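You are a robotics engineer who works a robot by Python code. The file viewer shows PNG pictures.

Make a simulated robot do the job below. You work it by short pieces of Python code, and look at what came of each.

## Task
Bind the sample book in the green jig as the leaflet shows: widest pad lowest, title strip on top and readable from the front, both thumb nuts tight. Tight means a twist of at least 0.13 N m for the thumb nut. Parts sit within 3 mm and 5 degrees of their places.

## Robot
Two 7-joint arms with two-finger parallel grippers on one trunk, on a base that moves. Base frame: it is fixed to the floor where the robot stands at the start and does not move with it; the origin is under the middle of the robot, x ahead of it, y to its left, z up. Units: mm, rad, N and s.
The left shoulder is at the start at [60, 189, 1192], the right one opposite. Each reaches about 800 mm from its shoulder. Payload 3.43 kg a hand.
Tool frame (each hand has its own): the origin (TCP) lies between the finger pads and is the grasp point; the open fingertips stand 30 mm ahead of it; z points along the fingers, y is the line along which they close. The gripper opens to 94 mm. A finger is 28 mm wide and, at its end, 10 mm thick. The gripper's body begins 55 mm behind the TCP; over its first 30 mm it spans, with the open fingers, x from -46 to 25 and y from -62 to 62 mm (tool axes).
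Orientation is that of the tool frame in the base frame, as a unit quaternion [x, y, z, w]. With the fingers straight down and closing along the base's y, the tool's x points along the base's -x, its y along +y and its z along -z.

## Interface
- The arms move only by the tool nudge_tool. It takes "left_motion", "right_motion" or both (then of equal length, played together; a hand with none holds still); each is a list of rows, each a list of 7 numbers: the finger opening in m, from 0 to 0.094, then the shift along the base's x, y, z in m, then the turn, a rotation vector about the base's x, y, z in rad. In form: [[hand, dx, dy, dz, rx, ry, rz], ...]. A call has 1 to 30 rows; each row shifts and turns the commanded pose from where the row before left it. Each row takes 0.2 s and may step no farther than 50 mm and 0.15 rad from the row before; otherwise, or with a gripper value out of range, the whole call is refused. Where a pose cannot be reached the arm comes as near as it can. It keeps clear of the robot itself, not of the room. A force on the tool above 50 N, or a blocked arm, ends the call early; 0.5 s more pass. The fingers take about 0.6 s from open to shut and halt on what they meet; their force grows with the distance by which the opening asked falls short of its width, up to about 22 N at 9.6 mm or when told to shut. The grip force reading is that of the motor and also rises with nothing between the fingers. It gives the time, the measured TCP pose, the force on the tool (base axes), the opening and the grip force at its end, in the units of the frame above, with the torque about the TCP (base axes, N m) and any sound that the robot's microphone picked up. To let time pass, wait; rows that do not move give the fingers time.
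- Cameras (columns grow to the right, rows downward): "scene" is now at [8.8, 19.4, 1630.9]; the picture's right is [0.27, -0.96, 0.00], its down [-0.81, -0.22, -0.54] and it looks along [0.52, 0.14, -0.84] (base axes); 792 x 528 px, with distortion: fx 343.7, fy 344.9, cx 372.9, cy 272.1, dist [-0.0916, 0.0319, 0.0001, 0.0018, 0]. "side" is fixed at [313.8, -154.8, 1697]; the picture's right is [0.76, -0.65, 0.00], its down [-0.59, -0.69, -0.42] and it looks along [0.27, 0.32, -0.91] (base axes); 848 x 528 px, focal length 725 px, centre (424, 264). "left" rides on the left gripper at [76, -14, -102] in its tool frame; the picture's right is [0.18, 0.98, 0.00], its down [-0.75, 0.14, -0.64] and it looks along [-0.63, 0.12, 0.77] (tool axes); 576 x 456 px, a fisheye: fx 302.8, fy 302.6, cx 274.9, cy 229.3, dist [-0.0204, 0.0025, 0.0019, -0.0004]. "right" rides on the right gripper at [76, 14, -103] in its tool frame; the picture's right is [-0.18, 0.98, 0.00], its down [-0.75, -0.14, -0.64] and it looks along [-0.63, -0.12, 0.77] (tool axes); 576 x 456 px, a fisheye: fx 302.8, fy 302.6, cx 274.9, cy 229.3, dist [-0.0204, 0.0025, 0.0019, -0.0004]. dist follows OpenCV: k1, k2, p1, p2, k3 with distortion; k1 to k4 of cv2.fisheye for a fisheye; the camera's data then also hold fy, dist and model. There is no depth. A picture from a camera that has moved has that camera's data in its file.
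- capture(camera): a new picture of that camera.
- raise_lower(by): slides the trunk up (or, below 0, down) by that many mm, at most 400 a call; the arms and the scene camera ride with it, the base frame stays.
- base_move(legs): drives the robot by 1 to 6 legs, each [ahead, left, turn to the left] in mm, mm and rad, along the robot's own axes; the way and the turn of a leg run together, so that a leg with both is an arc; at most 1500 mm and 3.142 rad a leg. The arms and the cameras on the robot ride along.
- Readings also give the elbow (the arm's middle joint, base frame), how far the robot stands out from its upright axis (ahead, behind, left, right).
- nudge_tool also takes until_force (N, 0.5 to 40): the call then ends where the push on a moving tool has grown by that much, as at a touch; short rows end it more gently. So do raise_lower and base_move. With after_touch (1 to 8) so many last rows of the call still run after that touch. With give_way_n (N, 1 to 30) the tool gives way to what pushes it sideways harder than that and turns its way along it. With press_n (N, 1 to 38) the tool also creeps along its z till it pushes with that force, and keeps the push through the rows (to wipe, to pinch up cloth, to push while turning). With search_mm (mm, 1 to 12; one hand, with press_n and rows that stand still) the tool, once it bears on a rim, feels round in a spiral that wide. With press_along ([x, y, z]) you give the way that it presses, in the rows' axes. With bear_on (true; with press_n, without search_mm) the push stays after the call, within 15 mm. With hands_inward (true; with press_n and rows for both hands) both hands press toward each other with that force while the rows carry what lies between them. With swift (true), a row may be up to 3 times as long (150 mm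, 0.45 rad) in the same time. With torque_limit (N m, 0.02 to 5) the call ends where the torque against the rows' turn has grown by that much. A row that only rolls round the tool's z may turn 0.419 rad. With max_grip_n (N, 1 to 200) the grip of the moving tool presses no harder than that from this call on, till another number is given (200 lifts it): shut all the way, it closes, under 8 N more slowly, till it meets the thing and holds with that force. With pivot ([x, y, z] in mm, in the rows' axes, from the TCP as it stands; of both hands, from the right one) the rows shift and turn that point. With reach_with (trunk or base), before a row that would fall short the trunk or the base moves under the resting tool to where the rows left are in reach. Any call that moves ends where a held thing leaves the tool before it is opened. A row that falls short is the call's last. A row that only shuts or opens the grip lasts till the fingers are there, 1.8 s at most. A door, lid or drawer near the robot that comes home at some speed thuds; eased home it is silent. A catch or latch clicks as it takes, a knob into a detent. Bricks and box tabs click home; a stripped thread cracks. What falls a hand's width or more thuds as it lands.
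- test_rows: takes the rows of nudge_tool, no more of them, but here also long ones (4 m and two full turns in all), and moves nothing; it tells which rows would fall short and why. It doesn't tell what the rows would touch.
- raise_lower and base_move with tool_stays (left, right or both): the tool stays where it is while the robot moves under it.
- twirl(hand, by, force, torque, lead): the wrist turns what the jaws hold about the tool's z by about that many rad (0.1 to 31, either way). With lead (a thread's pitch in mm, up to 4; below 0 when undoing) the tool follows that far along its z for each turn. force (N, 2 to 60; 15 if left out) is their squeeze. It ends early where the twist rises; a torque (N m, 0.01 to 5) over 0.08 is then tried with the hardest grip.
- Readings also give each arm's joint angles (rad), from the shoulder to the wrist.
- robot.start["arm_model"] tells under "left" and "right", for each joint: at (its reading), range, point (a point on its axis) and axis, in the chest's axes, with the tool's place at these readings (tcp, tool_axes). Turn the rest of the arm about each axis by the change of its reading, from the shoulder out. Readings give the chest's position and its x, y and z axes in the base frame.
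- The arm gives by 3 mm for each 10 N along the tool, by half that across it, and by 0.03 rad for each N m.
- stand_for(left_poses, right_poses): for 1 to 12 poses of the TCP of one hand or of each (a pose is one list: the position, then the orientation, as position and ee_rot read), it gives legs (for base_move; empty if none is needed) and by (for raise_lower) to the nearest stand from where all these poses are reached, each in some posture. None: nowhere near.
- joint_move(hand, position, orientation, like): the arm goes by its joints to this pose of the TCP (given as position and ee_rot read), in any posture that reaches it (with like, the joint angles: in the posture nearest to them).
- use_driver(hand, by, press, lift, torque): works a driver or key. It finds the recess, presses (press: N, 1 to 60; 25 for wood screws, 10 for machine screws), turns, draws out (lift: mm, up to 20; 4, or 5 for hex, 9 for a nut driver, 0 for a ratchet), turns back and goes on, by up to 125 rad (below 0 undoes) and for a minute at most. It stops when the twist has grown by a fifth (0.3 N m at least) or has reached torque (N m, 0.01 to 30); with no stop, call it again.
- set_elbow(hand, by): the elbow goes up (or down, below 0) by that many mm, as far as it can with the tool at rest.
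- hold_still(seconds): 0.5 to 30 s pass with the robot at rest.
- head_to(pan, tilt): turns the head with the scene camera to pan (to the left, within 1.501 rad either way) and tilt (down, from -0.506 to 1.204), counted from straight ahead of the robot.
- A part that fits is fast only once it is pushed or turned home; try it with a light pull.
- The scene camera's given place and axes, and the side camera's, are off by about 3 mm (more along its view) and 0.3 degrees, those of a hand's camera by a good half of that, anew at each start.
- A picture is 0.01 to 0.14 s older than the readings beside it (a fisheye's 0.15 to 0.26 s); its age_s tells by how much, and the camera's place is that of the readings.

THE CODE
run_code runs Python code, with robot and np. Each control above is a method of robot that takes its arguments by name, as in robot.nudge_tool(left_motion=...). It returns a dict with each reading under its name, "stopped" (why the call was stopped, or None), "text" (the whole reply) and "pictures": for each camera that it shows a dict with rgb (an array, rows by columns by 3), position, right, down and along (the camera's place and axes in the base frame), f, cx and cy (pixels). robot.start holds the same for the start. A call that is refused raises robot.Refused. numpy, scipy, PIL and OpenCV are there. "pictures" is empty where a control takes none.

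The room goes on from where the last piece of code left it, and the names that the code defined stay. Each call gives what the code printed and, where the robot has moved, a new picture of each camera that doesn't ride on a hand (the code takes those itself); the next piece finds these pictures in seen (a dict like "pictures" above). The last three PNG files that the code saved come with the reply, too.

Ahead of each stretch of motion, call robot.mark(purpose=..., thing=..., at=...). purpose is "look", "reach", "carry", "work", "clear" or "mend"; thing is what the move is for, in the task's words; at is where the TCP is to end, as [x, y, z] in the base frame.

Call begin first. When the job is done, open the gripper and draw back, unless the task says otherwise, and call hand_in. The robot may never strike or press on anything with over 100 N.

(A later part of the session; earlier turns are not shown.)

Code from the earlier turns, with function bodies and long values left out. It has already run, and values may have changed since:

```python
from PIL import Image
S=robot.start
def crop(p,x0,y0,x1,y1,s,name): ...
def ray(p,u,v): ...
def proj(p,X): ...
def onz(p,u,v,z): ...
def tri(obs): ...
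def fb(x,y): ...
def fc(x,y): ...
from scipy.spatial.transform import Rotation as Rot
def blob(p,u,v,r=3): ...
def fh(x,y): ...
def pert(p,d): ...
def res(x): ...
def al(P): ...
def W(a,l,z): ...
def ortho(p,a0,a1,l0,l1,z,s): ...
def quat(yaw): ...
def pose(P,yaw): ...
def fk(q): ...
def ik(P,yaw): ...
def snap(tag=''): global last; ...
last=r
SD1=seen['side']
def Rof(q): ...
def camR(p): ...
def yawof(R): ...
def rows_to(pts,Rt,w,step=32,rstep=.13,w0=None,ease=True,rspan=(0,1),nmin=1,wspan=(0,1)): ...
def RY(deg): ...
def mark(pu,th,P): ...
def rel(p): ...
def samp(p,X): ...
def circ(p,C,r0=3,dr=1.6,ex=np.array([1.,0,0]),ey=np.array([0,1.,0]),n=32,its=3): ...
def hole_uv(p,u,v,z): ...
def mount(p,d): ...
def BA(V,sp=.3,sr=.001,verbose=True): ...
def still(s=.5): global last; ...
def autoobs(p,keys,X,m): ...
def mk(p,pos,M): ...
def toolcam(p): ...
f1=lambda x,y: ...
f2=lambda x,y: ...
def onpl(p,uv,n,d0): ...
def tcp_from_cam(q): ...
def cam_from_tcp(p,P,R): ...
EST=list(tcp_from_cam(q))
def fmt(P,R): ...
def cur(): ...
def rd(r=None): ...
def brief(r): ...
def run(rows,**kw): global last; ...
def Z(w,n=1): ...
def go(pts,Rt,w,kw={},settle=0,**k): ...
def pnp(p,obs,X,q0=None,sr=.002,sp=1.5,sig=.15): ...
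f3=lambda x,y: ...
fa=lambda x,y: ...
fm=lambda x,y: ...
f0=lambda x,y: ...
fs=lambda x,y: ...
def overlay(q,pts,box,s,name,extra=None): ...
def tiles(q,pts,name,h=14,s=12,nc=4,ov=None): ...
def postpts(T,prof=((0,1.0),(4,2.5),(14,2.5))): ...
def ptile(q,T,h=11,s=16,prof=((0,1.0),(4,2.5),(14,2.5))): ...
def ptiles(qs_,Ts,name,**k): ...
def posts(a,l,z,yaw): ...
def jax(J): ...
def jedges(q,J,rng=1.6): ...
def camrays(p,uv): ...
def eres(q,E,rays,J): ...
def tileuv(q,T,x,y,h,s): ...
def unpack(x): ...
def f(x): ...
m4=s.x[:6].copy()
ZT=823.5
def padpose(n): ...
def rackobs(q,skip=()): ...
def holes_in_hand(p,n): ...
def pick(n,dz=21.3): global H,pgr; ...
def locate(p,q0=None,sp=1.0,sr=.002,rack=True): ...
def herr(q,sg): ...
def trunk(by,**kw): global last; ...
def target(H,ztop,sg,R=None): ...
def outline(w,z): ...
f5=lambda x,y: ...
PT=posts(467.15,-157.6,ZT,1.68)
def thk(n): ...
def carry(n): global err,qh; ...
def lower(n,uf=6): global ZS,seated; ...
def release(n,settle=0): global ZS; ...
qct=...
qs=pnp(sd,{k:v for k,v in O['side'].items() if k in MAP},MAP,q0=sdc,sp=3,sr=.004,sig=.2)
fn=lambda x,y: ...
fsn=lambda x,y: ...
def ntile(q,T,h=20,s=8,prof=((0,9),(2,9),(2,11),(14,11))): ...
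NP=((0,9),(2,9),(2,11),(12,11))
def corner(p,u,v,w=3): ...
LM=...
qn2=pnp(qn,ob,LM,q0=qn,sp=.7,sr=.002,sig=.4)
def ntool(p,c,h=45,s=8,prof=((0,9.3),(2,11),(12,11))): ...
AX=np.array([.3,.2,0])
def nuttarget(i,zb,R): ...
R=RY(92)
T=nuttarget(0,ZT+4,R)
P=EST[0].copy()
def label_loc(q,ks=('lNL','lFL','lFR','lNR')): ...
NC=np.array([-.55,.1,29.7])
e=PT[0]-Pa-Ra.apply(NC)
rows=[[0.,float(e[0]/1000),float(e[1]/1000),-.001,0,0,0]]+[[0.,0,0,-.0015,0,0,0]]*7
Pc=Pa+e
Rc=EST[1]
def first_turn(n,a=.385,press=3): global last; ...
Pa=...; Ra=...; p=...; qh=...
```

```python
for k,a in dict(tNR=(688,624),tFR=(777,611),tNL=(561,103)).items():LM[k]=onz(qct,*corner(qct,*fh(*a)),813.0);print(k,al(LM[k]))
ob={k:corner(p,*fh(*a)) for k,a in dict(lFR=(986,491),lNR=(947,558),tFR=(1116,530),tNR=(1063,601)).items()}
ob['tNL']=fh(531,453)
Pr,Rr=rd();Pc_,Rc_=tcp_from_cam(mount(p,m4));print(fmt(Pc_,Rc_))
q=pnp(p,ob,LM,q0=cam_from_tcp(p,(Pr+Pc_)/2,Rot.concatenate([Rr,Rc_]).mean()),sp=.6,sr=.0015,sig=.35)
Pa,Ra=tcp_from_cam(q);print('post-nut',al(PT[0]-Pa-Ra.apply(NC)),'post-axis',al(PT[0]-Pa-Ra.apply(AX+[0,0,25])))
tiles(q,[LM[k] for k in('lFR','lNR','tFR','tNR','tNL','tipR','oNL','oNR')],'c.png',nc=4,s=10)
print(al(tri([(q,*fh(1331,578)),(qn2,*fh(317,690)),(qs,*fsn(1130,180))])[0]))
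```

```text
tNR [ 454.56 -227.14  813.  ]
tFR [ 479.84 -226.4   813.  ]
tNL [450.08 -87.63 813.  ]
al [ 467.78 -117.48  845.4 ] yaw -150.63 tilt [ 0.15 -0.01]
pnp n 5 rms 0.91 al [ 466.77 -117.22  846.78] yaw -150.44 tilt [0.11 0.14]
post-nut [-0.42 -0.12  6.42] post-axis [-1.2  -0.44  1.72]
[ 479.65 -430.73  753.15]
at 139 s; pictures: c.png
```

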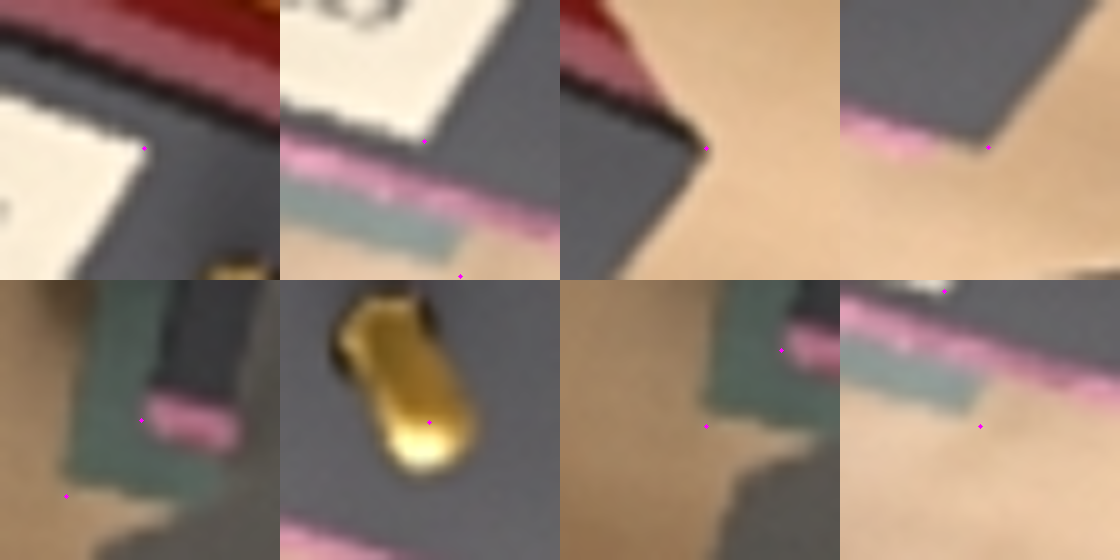

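```python
EST[0]=np.r_[Pa[:2],846.1];c=W(-1.1,-.4,0)/1000
run([[.030,0,0,0,0,0,0],[.030,float(c[0]),float(c[1]),0,0,0,.1]]+[[.030,0,0,0,0,0,.413]]*10+Z(30,2))
p=snap('nut1open');q=label_loc(locate(p,rack=False));crop(p,0,0,576,330,2.5,'a.png')
Pa,Ra=tcp_from_cam(q);print('post-axis',al(PT[0]-Pa-Ra.apply(AX+[0,0,25])),last['right_joint angles'])
c=Ra.inv().apply(np.r_[PT[0][:2],828.4]-Pa);print(c);Image.fromarray(ntool(p,c,s=8)).save('b.png')
```

```text
t 141.8 READ al [ 465.37 -119.24  845.1 ] yaw 91.69 tilt [-0.39 -0.24] | EST al [ 465.67 -117.62  846.1 ] yaw 91.69 tilt [-0.01 -0.26] 
   F [-0.4, 0.8, 0.9] T [0.0, -0.01, 0.0] w 30.0 g 0.1 stop None []
locate edges [ 0 46  5  0] rms 0.19 [] rms 0.00 al [ 466.29 -117.42  845.22] yaw 91.79 tilt [-0.32 -0.19]
pnp n 4 rms 0.42 al [ 465.5  -118.02  844.69] yaw 92.11 tilt [-0.33 -0.23]
post-axis [0.81 0.81 3.8 ] [-0.22, 0.169, 0.744, 1.981, -0.007, 0.253, -1.372]
[-0.45 -0.59 16.29]
at 142 s; pictures: scene, side, a.png, b.png
```

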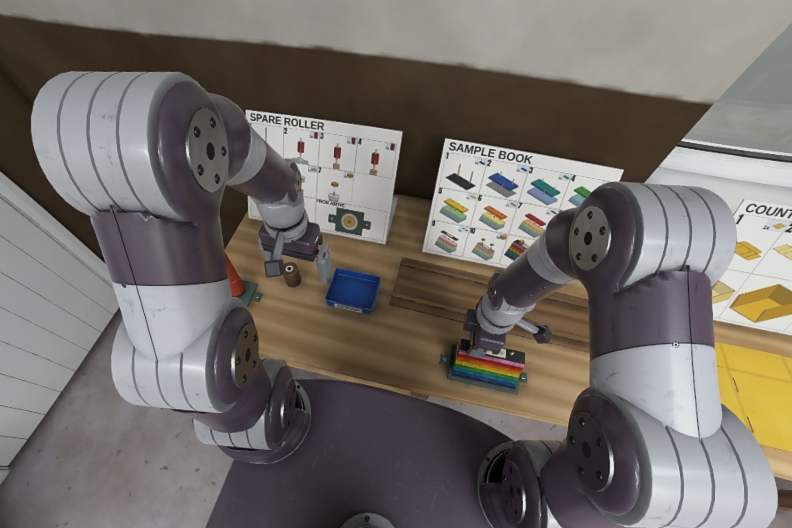

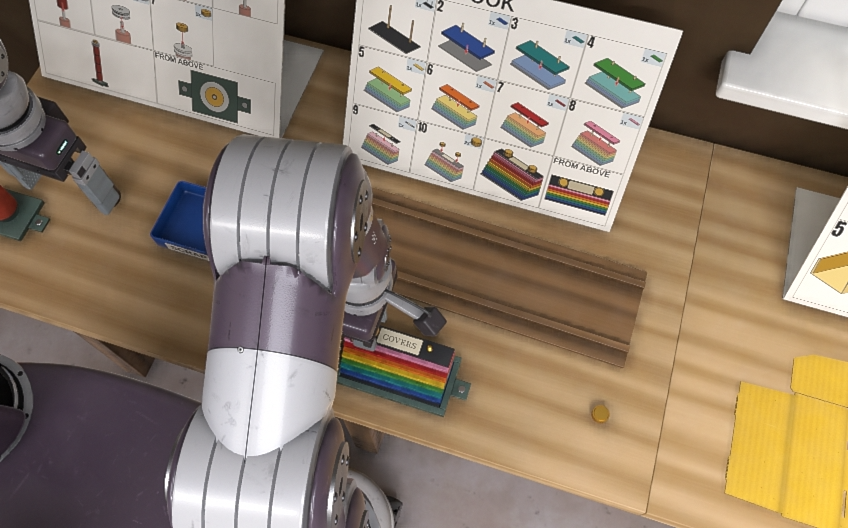

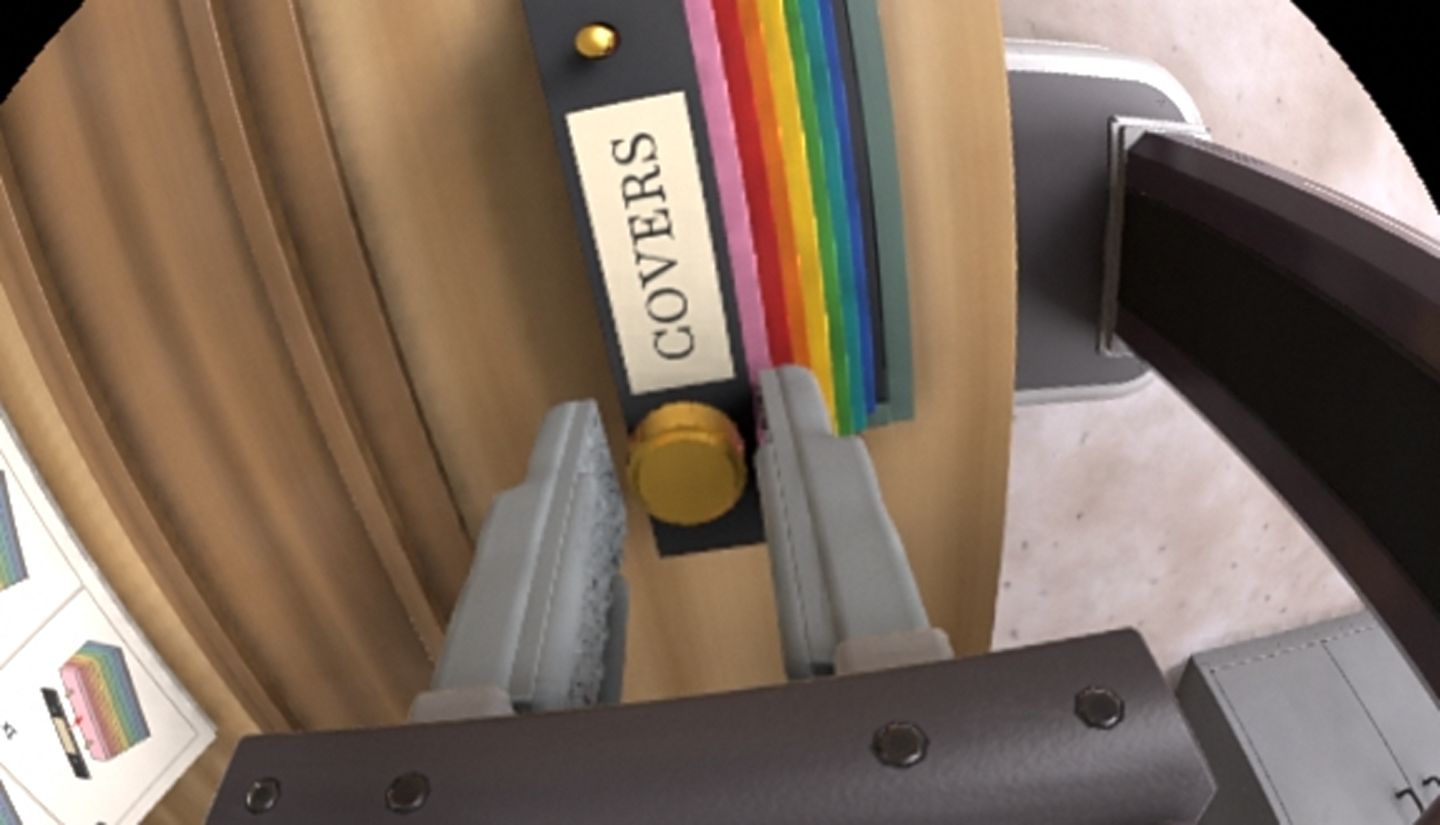

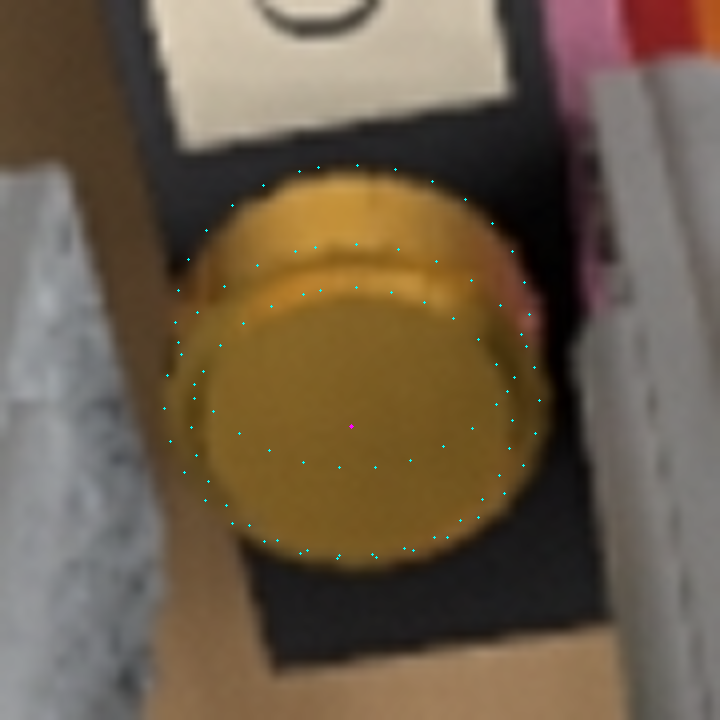

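```python
c=W(.3,1.0,.6)/1000
run([[0.,float(c[0]),float(c[1]),float(c[2]),0,0,0]])
def twirl(by,tq=.19,lead=1.0,force=15):
    global last
    last=robot.twirl(hand='right',by=by,force=force,torque=tq,lead=lead);EST[:]=rd();brief(last);print(last['right_joint angles'],{k:v for k,v in last.items() if k not in S and k!='pictures'})
twirl(25)
p=snap('nut1tw');crop(p,0,0,576,330,2.5,'a.png');Image.fromarray(ntool(p,[.3,.2,18],s=8)).save('b.png')
```

```text
t 142.4 READ al [ 466.87 -115.6   845.9 ] yaw 91.58 tilt [ 0.12 -0.2 ] | EST al [ 465.97 -116.62  846.7 ] yaw 91.69 tilt [-0.01 -0.26] 
   F [2.0, -1.6, -0.2] T [-0.08, -0.01, 0.01] w 19.6 g 21.9 stop None []
t 192.9 READ al [ 467.38 -117.74  841.4 ] yaw -42.27 tilt [-0.45 -0.24] | EST al [ 467.38 -117.74  841.4 ] yaw -42.27 tilt [-0.45 -0.24] 
   F [-0.1, 0.0, -0.2] T [-0.01, -0.01, 0.02] w 32.1 g 0.0 stop it turns too hard, or the strokes slip, at about 0.14 N m ['fingers rolled: 20.892', 'strokes: 9', 'stopped: it turns too hard, or the strokes slip, at about 0.14 N m']
[-0.216, 0.288, 0.581, 2.075, -0.005, 0.204, 0.962] {'left_mean force': [0.01, -0.33, -0.06], 'right_mean force': [0.08, -0.08, 0.02], 'fingers rolled': 20.892, 'strokes': 9}
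at 193 s; pictures: scene, side, a.png, b.png
```

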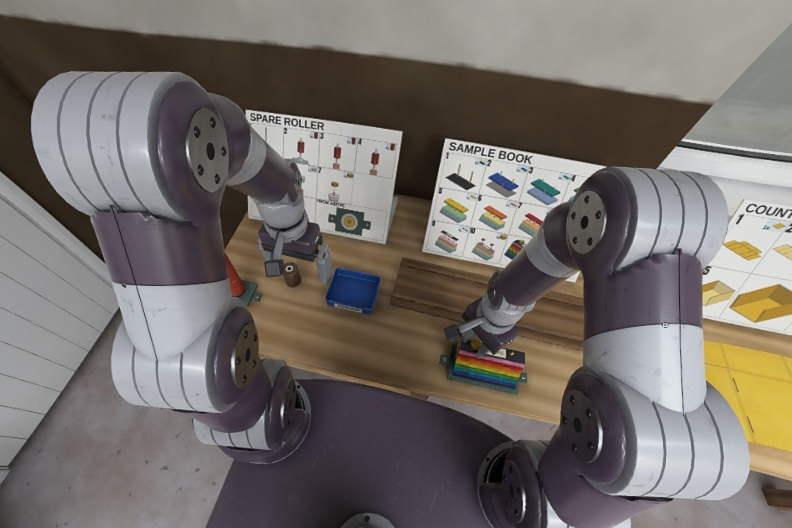

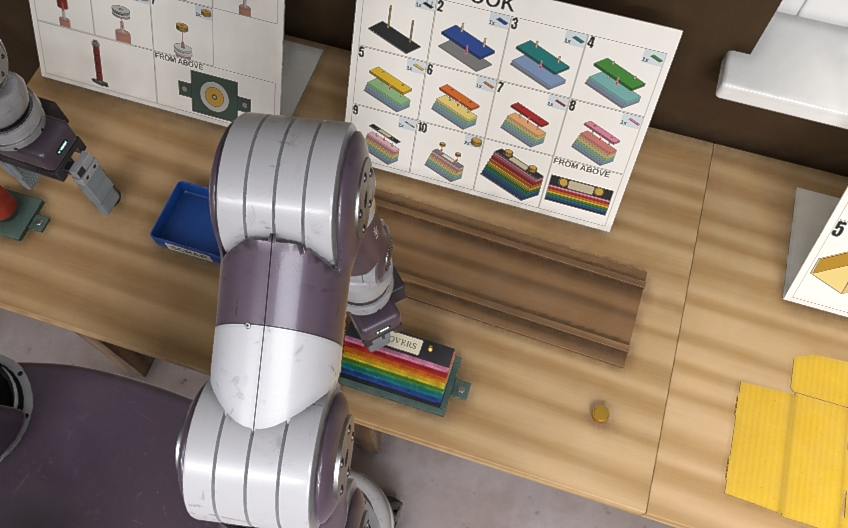

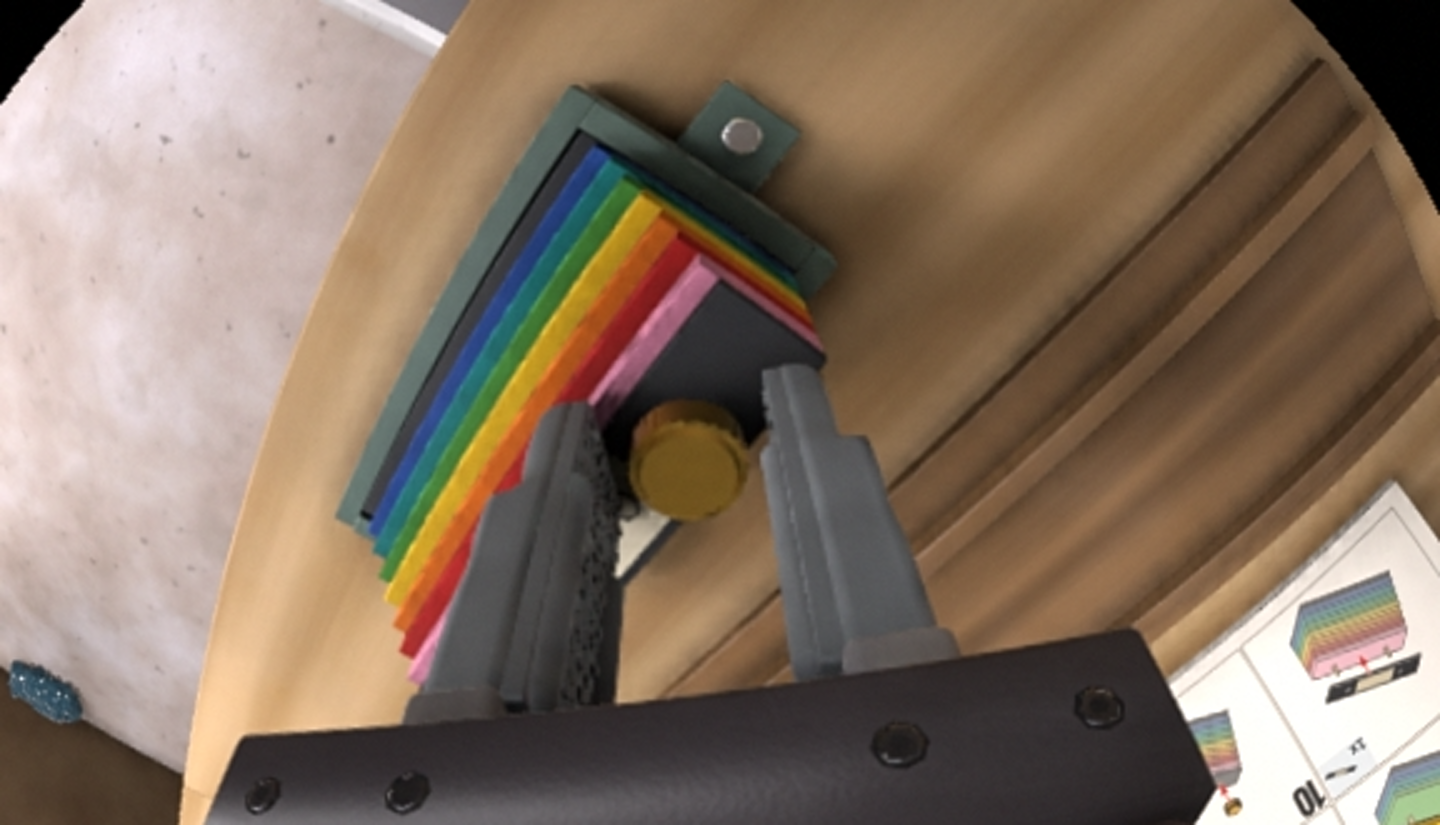

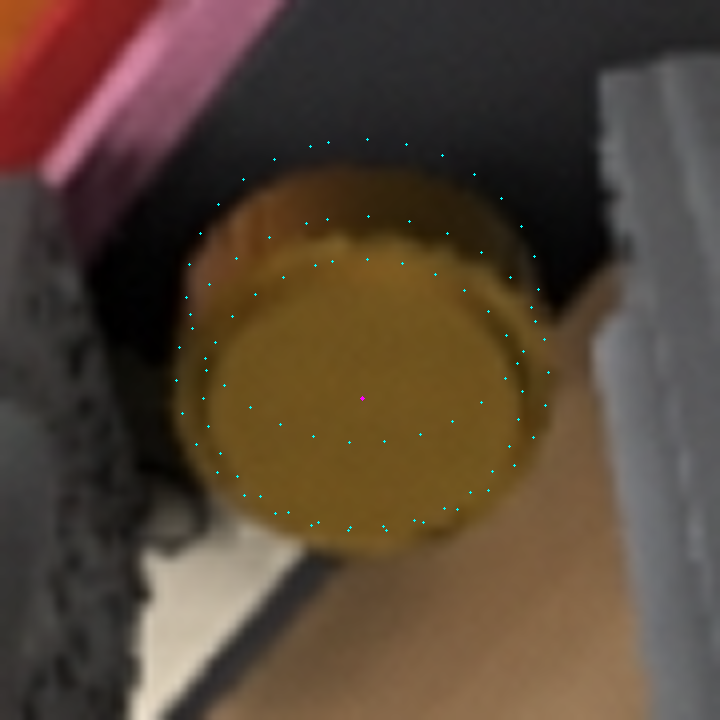

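```python
print(last['text'][-400:])
q=locate(p,rack=False)
def ntuv(p,x,y,h=45,s=8):
    u,v=np.round(proj(toolcam(p),[0,0,22])[0]).astype(int);return (u-h+(x+.5)/s-.5,v-h+(y+.5)/s-.5)
for z in(824,825,826,827):print(al(onz(q,*ntuv(p,363,419),z)))
print(al(PT[0]))
tiles(q,[LM[k] for k in('tNL','oNL','oNR')],'c.png',nc=3,s=10)
crop(seen['scene'],435,310,535,395,10,'a.png')
```

```text
72.7, 1307.0]
trunk travel left (down, up): [-650.0, 340.0]
robot x, y, heading: [111.3, 75.5, 0.522]
stands out: [382.0, 247.0, 309.0, 267.0]
chest position: [114.6, 80.3, 1077.7]
chest axes: [[0.868, 0.4965, -0.0011], [-0.4965, 0.868, -0.0003], [0.0008, 0.0008, 1.0]]
head pan, tilt: [0.271, 1.0]
fingers rolled: 20.892
strokes: 9
stopped: it turns too hard, or the strokes slip, at about 0.14 N m
locate edges [ 4 61  0  4] rms 0.20 [] rms 0.00 al [ 467.52 -118.81  841.89] yaw -42.28 tilt [-0.49 -0.26]
[ 468.16 -119.65  824.  ]
[ 467.78 -119.13  825.  ]
[ 467.4  -118.61  826.  ]
[ 467.02 -118.1   827.  ]
[ 465.98 -117.62  823.5 ]
at 193 s; pictures: c.png, a.png
```

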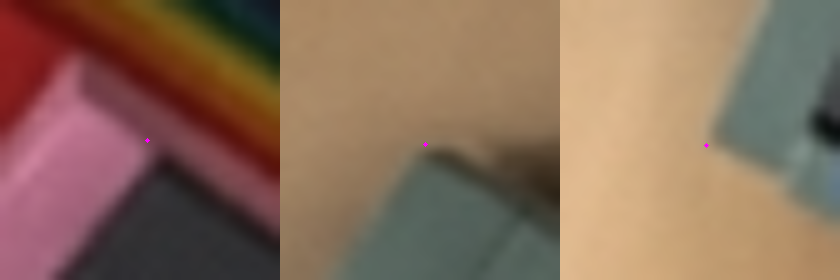

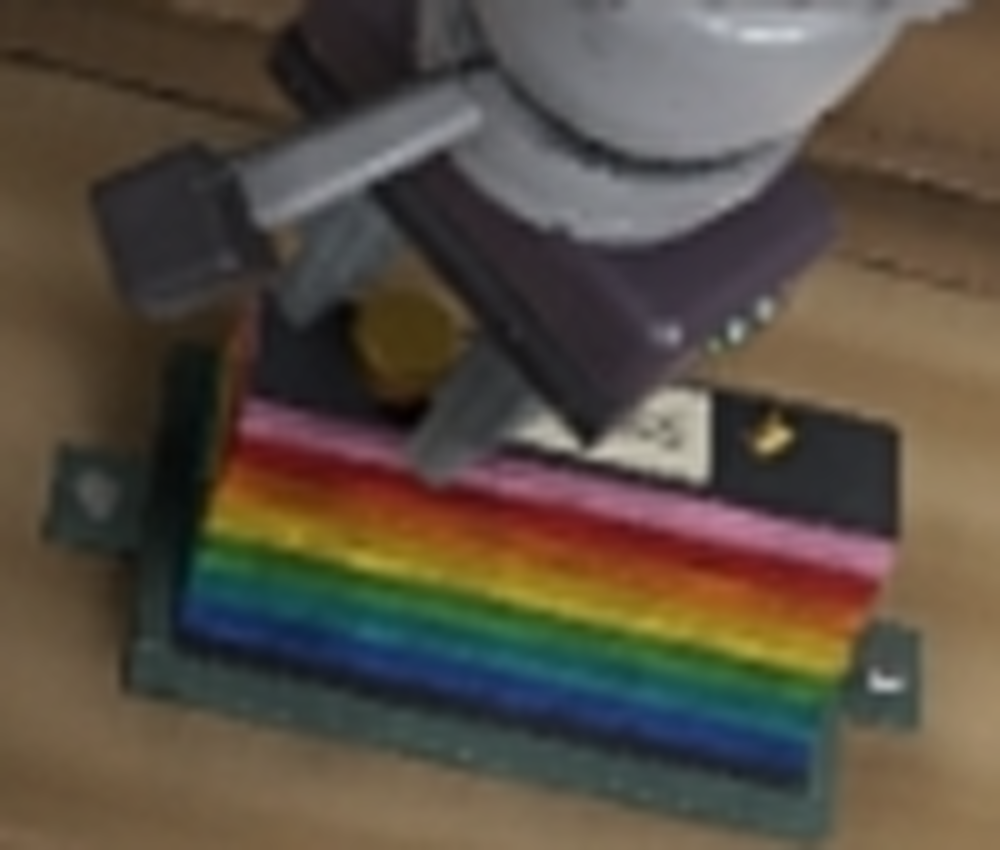

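```python
c=W(-.4,.3,.8)/1000
run([[0.,float(c[0]),float(c[1]),float(c[2]),0,0,0]]+Z(0,3))
pa_=snap('tA')
run([[0.,0,0,0,0,0,-.04]]*10,torque_limit=.19)
pb_=snap('tB');print(last['right_joint angles'])
Image.fromarray(np.hstack([ntool(pa_,[0,.2,17],s=8,prof=()),ntool(pb_,[0,.2,17],s=8,prof=())])).save('b.png')
```

```text
t 194.1 READ al [ 467.38 -117.74  841.6 ] yaw -42.27 tilt [-0.52 -0.33] | EST al [ 466.98 -117.44  842.2 ] yaw -42.27 tilt [-0.45 -0.24] 
   F [-0.1, -0.6, 0.4] T [-0.03, 0.03, 0.04] w 19.9 g 22.4 stop None []
t 197.2 READ al [ 467.27 -117.33  841.6 ] yaw -65.03 tilt [-0.57 -0.06] | EST al [ 466.98 -117.44  842.2 ] yaw -65.18 tilt [-0.51 -0.04] 
   F [1.7, 1.9, 1.0] T [0.02, -0.07, 0.19] w 19.9 g 21.9 stop None []
[-0.215, 0.284, 0.583, 2.077, 0.01, 0.202, 1.34]
at 197 s; pictures: scene, side, b.png
```

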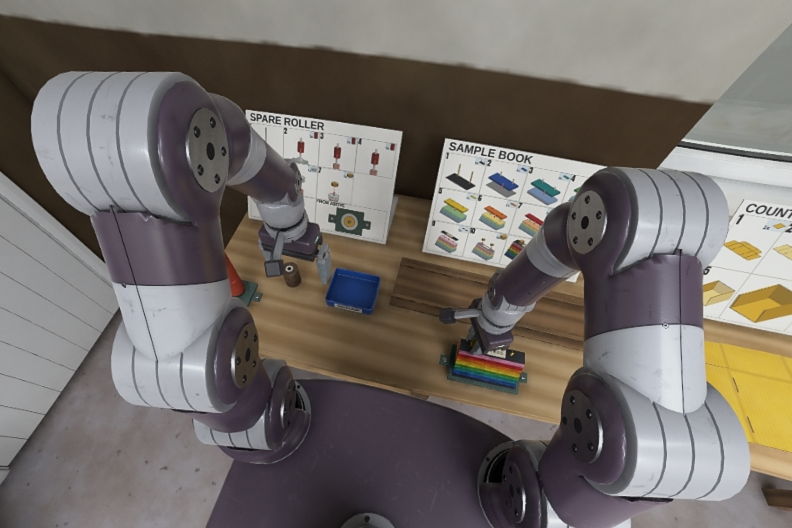

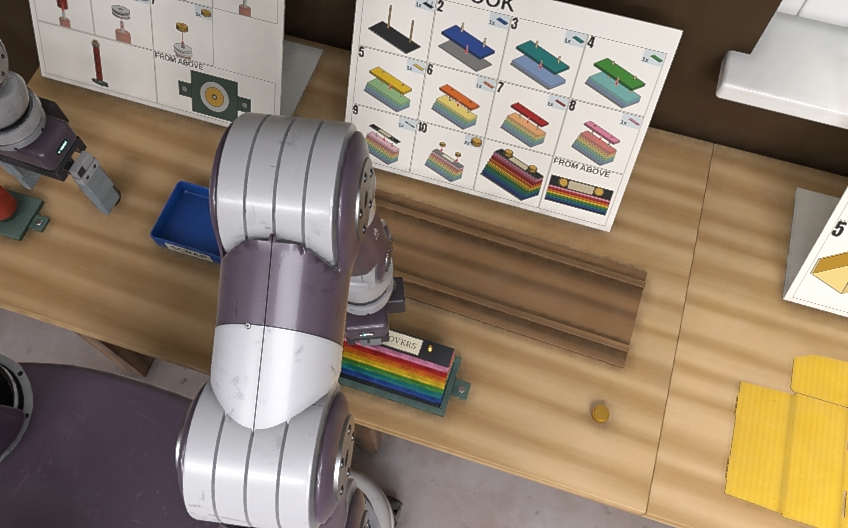

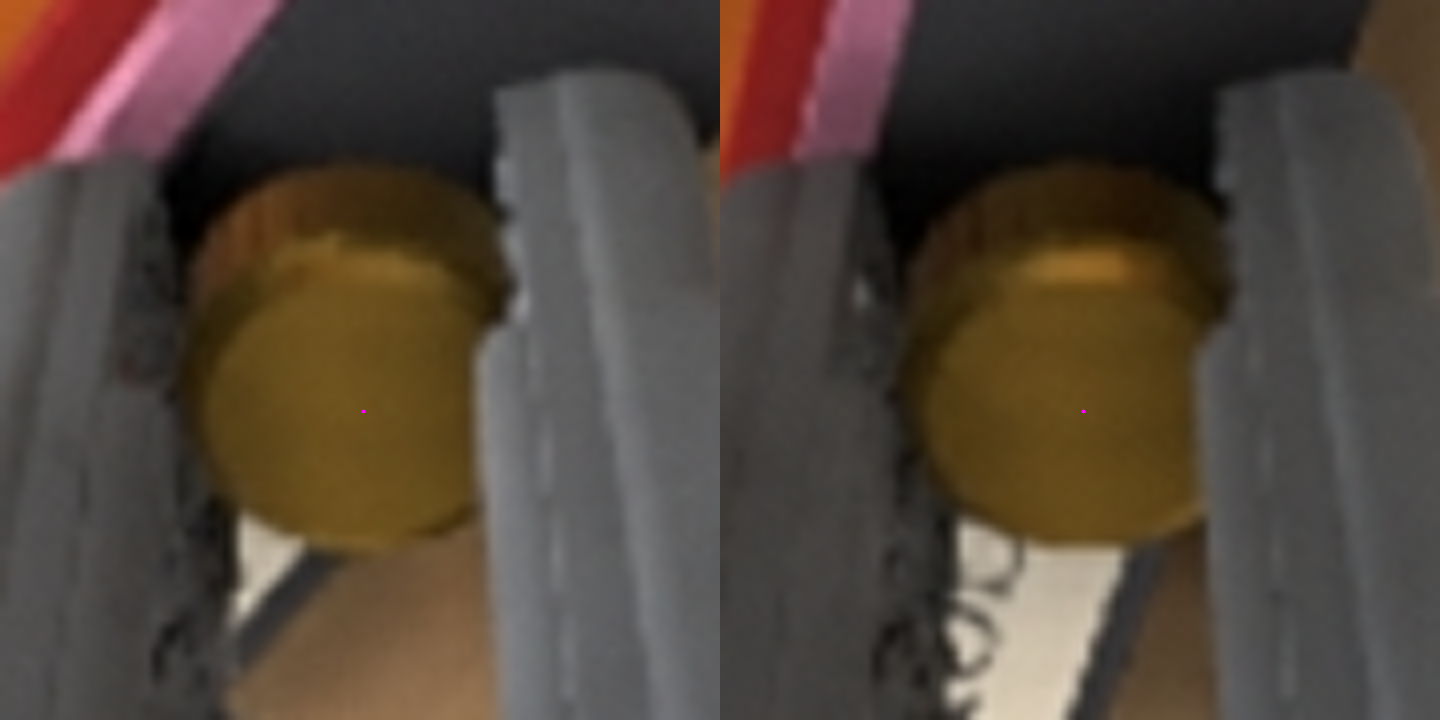

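```python
for i in range(3): still()
```

```text
t 197.7 READ al [ 466.55 -117.38  841.3 ] yaw -65.14 tilt [-0.57 -0.06] | EST al [ 466.98 -117.44  842.2 ] yaw -65.18 tilt [-0.51 -0.04] 
   F [0.8, 1.1, 0.7] T [0.04, -0.06, 0.14] w 19.9 g 21.7 stop None []
t 198.2 READ al [ 466.68 -117.34  841.3 ] yaw -65.14 tilt [-0.65 -0.13] | EST al [ 466.98 -117.44  842.2 ] yaw -65.18 tilt [-0.51 -0.04] 
   F [0.2, 1.2, -0.3] T [0.05, -0.03, 0.09] w 19.9 g 21.8 stop None []
t 198.7 READ al [ 466.68 -117.34  841.3 ] yaw -65.14 tilt [-0.65 -0.13] | EST al [ 466.98 -117.44  842.2 ] yaw -65.18 tilt [-0.51 -0.04] 
   F [0.2, 0.6, -0.2] T [0.06, -0.02, 0.09] w 19.9 g 22.2 stop None []
at 199 s; pictures: scene, side
```

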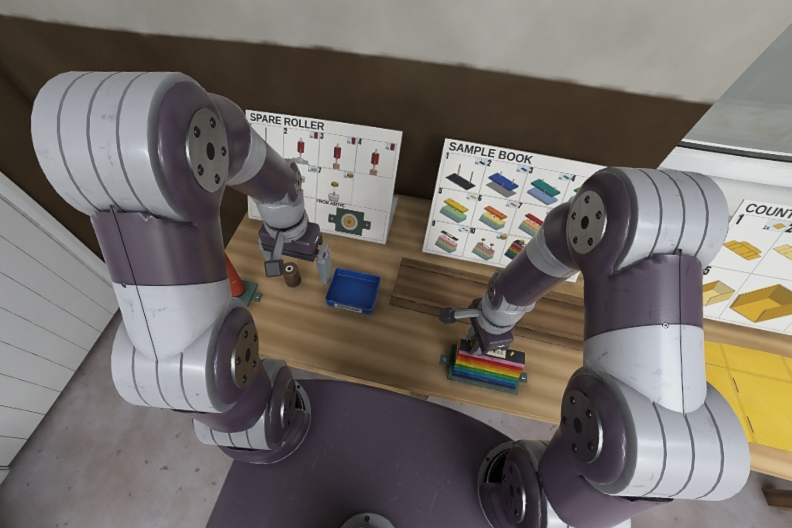

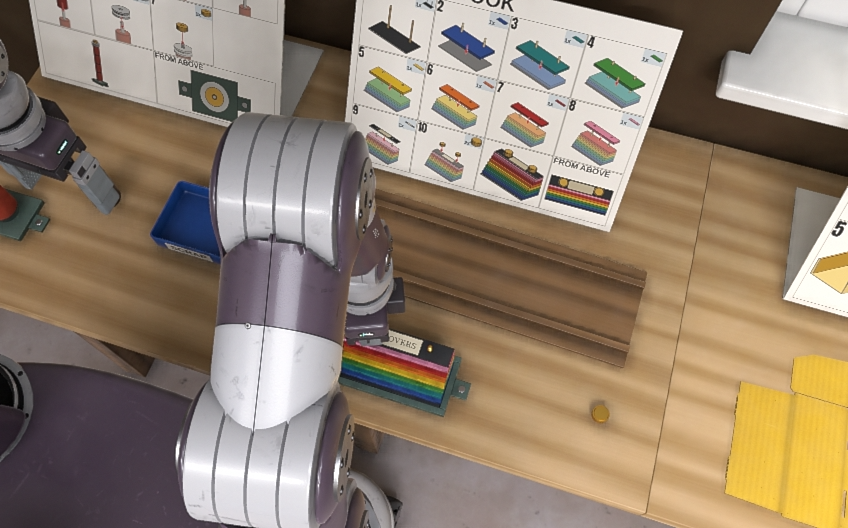

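```python
run([[0.,0,0,0,0,0,-.05]]*8,torque_limit=.15)
```

```text
t 201.9 READ al [ 466.58 -117.51  841.2 ] yaw -85.44 tilt [-0.44  0.26] | EST al [ 466.58 -117.51  841.2 ] yaw -85.44 tilt [-0.44  0.26] 
   F [-0.7, 0.1, 0.2] T [0.03, -0.01, -0.05] w 19.9 g 21.8 stop stopped in row 8 (right hand): the torque grew by the amount asked; the commanded pose is now the measured one ['stopped in row 8 (right hand): the torque grew by the amount asked; the commanded pose is now the measured one']
at 202 s; pictures: scene, side
```

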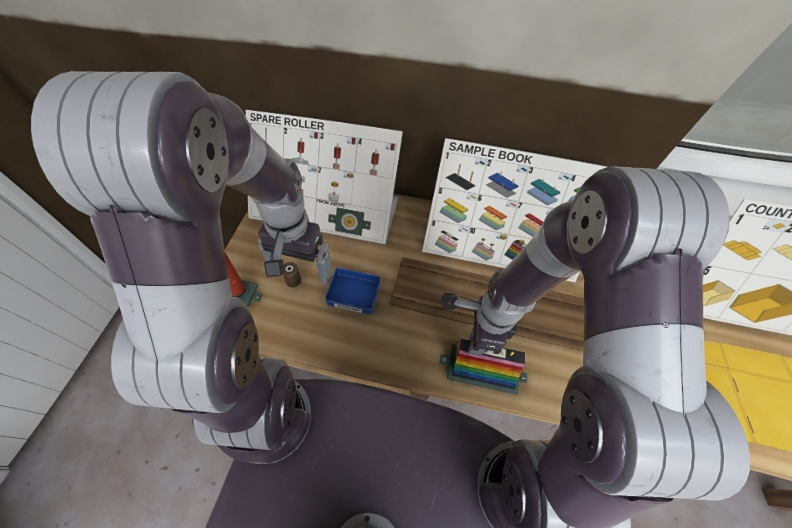

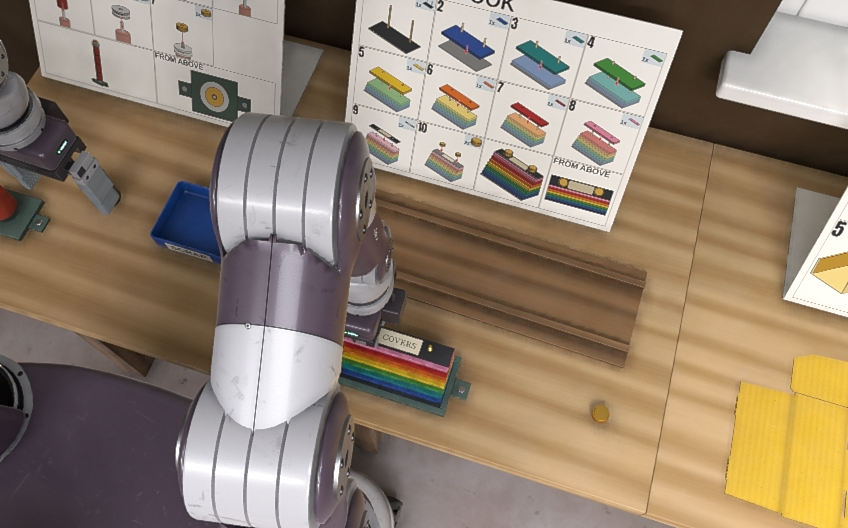

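```python
P=EST[0].copy();P[2]=868;mark('clear','thumb nut',P)
run(Z(36,2)+rows_to([P],None,36,step=25)+Z(36,2))
p=snap('clearnut1');qc1=locate(p,rack=False);EST[0]=tcp_from_cam(qc1)[0];crop(p,0,0,576,330,2.5,'c.png')
N2=W(478.6,-429.8,755.7);mark('reach','thumb nut',N2+[0,0,18]);P=EST[0].copy();T=N2+[0,0,42]
go([np.r_[(P+.5*(T-P))[:2],868],T+[0,0,25],T],RY(30),36,step=36,rstep=.145,rspan=(0,.9),settle=2)
p=snap('overnut2');Pr,Rr=rd();Pc_,Rc_=tcp_from_cam(mount(p,m4));qn=cam_from_tcp(p,(Pr+Pc_)/2,Rot.concatenate([Rr,Rc_]).mean());print(fmt(*tcp_from_cam(qn)))
crop(p,0,0,576,330,2.5,'a.png');Image.fromarray(ptile(qn,N2,40,10,NP)).save('b.png')
```

```text
t 203.6 READ al [ 467.24 -118.58  867.9 ] yaw -85.44 tilt [-0.47  0.11] | EST al [ 466.58 -117.51  868.  ] yaw -85.44 tilt [-0.44  0.26] 
   F [-0.5, -0.3, 0.6] T [-0.01, -0.01, -0.02] w 35.6 g 0.0 stop None []
locate edges [41 29  0  3] rms 0.26 [] rms 0.00 al [ 467.27 -118.14  868.3 ] yaw -85.35 tilt [-0.54  0.1 ]
t 208.3 READ al [ 477.57 -428.79  798.  ] yaw 30.25 tilt [-0.12  0.23] | EST al [ 478.6 -429.8  797.7] yaw 30.00 tilt [-0. -0.] 
   F [0.0, 0.8, -0.6] T [-0.02, 0.01, 0.0] w 35.6 g 0.0 stop None []
al [ 477.35 -429.12  797.77] yaw 30.32 tilt [-0.09  0.14]
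at 208 s; pictures: scene, side, c.png, a.png, b.png
```

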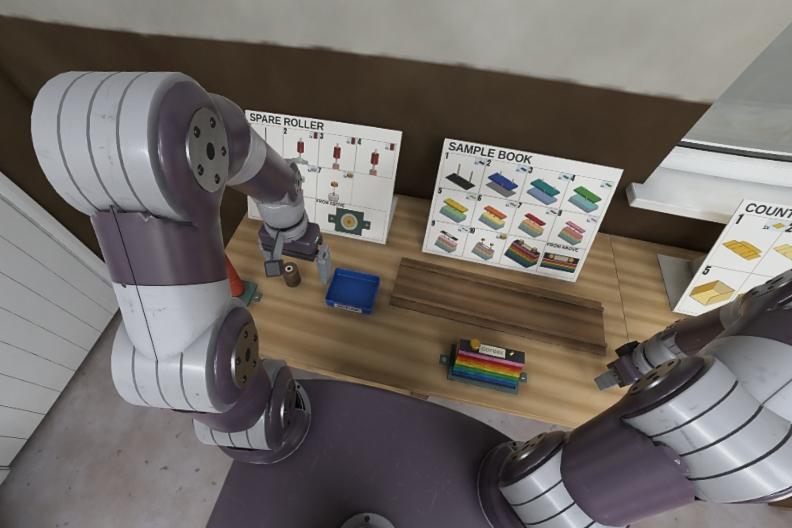

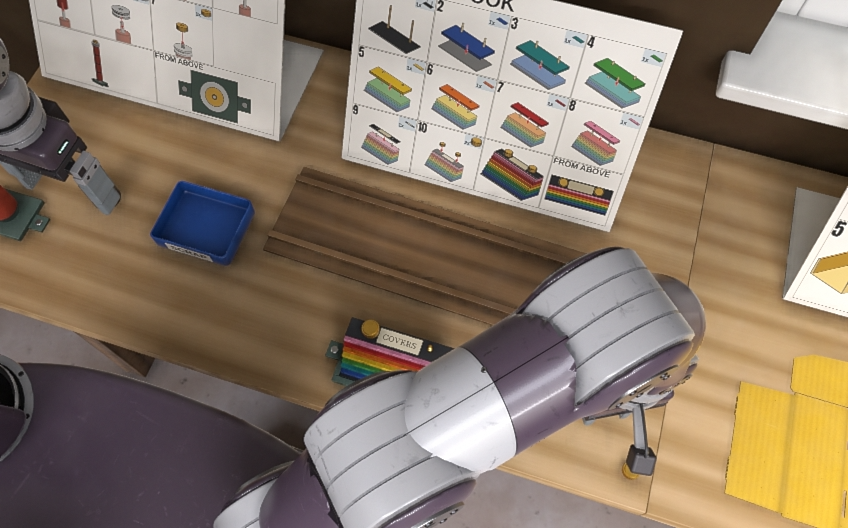

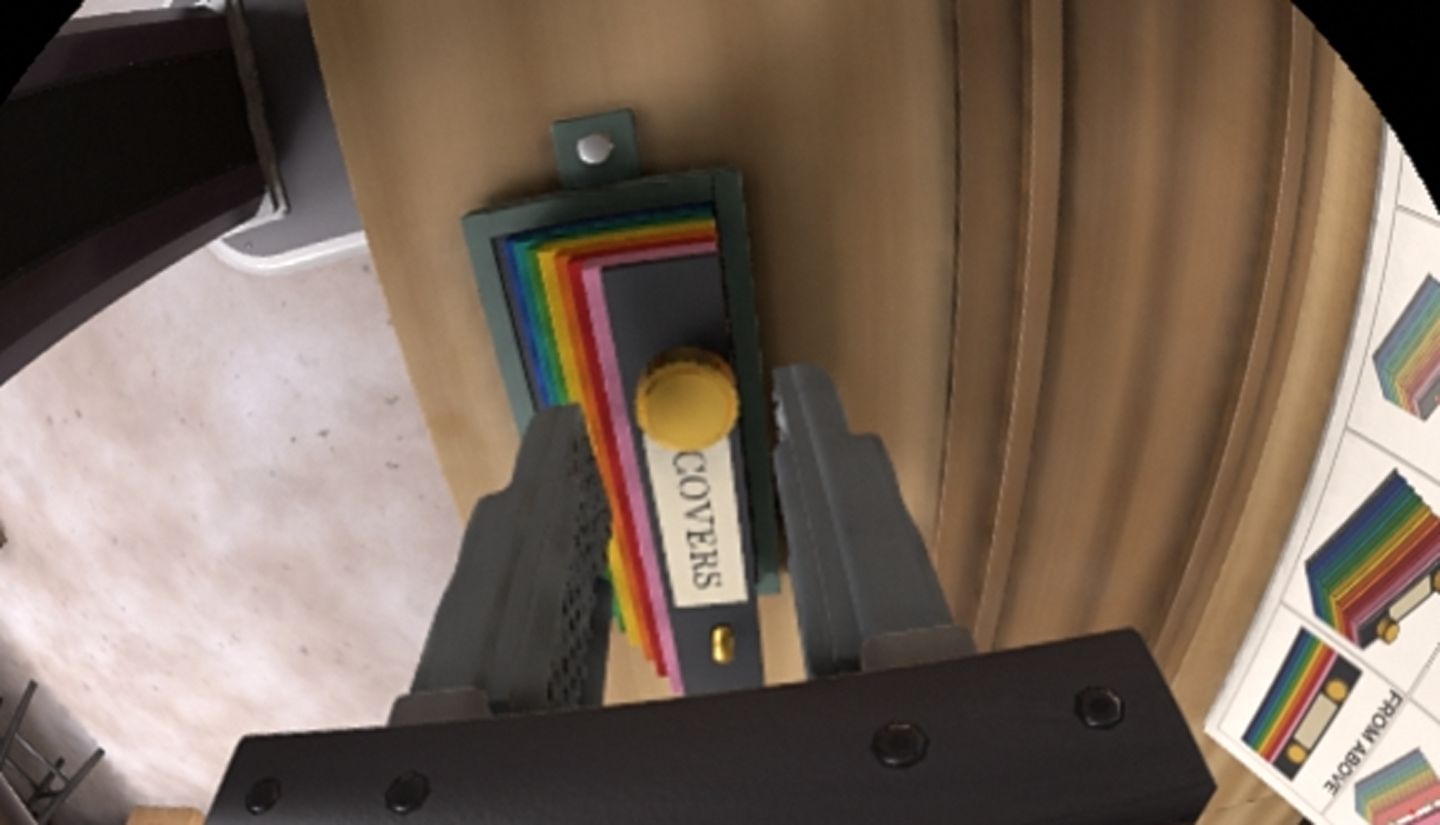

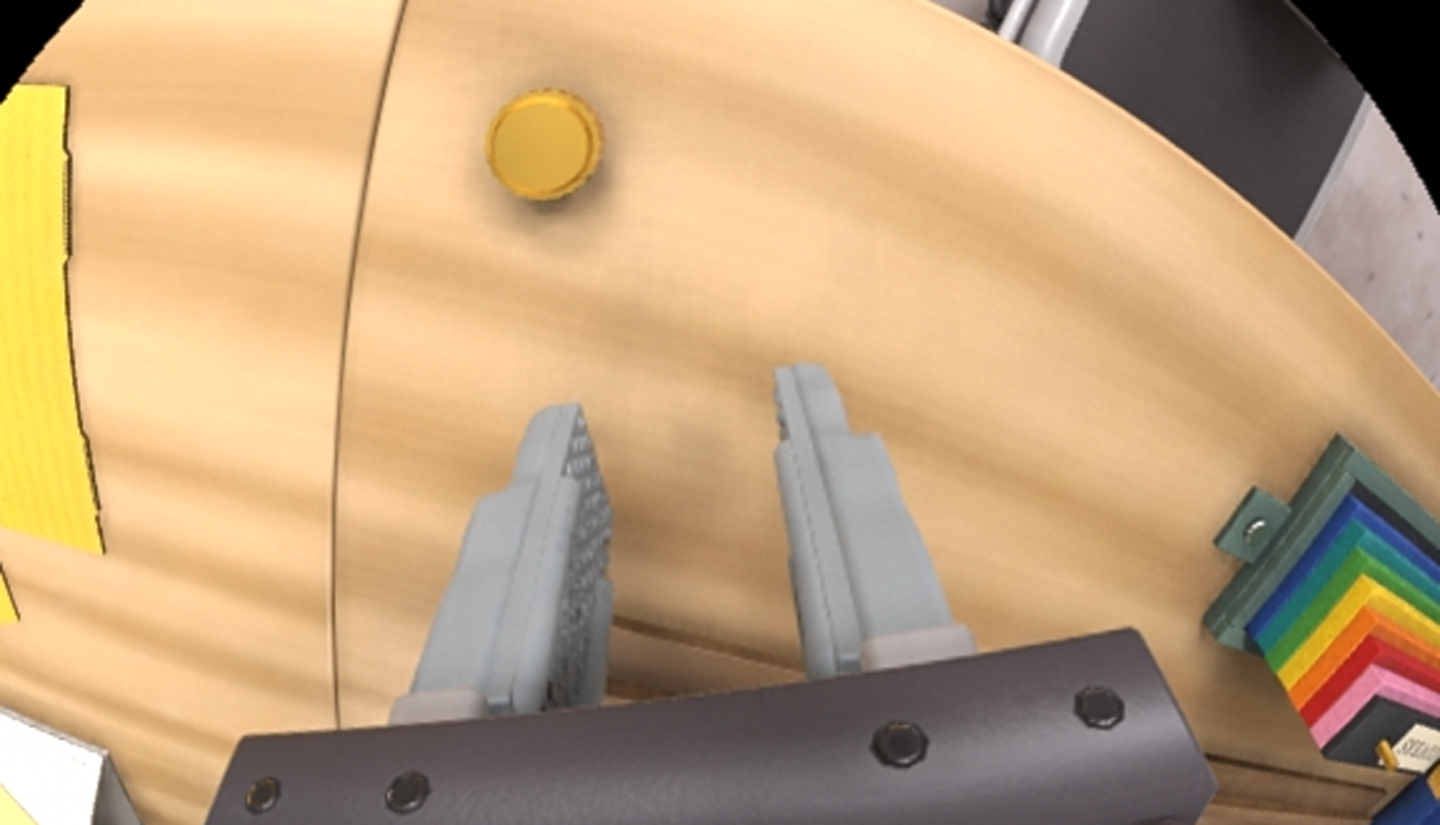

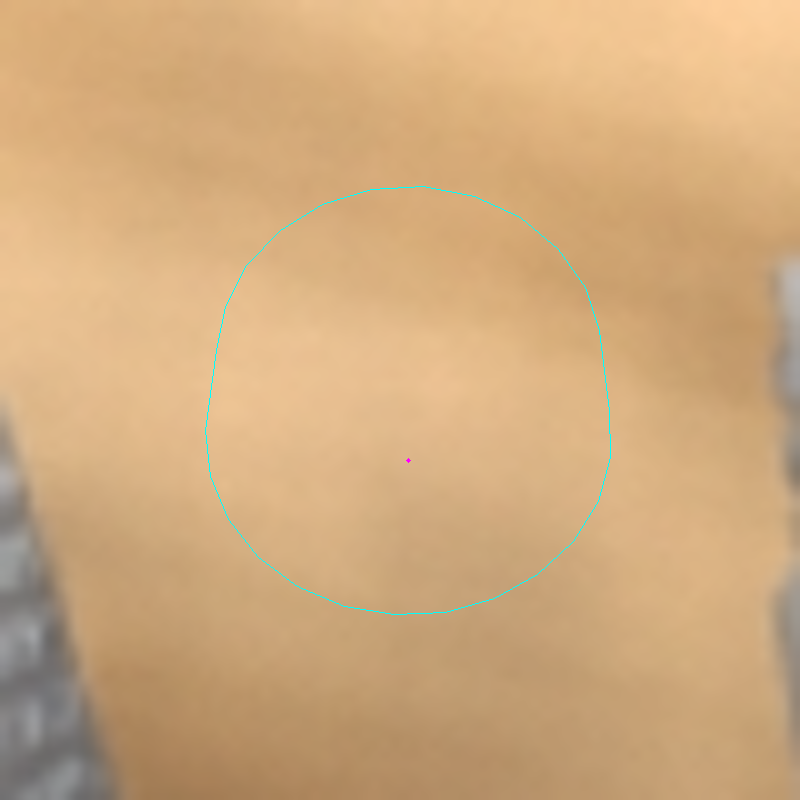

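```python
p2=snap('overnut2b');print(np.abs(p2['rgb'].astype(int)-p['rgb']).mean())
N2n=onz(qn,*fh(541,146),755.7);print(al(N2n),np.linalg.norm(N2n-N2))
Image.fromarray(ptile(qn,N2n,40,10,NP)).save('b.png')
s2=robot.capture(camera='side')['pictures']['side']
Image.fromarray(np.vstack([(s2['rgb']//2+SD1['rgb']//2),np.clip(np.abs(s2['rgb'].astype(int)-SD1['rgb'])*3,0,255).astype(np.uint8)])).save('a.png')
print(last['text'])
```

```text
10.195893741877843
[ 431.44 -474.05  755.7 ] 64.66494574539783
time: 208.3
left_position: [281.0, 458.0, 970.9]
left_ee_rot: [-0.257, 0.966, 0.0, 0.0]
left_contact_force: [0.5, 0.6, 0.9]
left_mean force: [0.02, 0.45, 0.31]
left_torque: [0.0, -0.02, -0.05]
left_width: 94.2
left_grasp_force: 0.1
left_joint angles: [0.211, 0.038, 0.297, 2.18, 0.0, 0.628, -0.211]
left_elbow: [139.9, 333.3, 1373.9]
right_position: [627.4, -135.3, 798.0]
right_ee_rot: [-0.5, 0.866, 0.002, -0.001]
right_contact_force: [0.0, 0.8, -0.6]
right_mean force: [-0.01, -0.09, -0.09]
right_torque: [-0.02, 0.01, 0.0]
right_width: 35.6
right_grasp_force: 0.0
right_joint angles: [0.737, 0.623, 0.492, 1.674, 0.0, 0.354, -1.264]
right_elbow: [504.7, -108.7, 1245.8]
right joints allow a turn about the tool's z of: [4.189, -1.745]
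trunk travel left (down, up): [-650.0, 340.0]
robot x, y, heading: [111.3, 75.5, 0.522]
stands out: [393.0, 247.0, 308.0, 496.0]
chest position: [115.7, 79.9, 1077.4]
chest axes: [[0.868, 0.4965, -0.0011], [-0.4965, 0.868, 0.0006], [0.0012, 0.0, 1.0]]
head pan, tilt: [0.271, 1.0]
at 208 s; pictures: b.png, a.png
```

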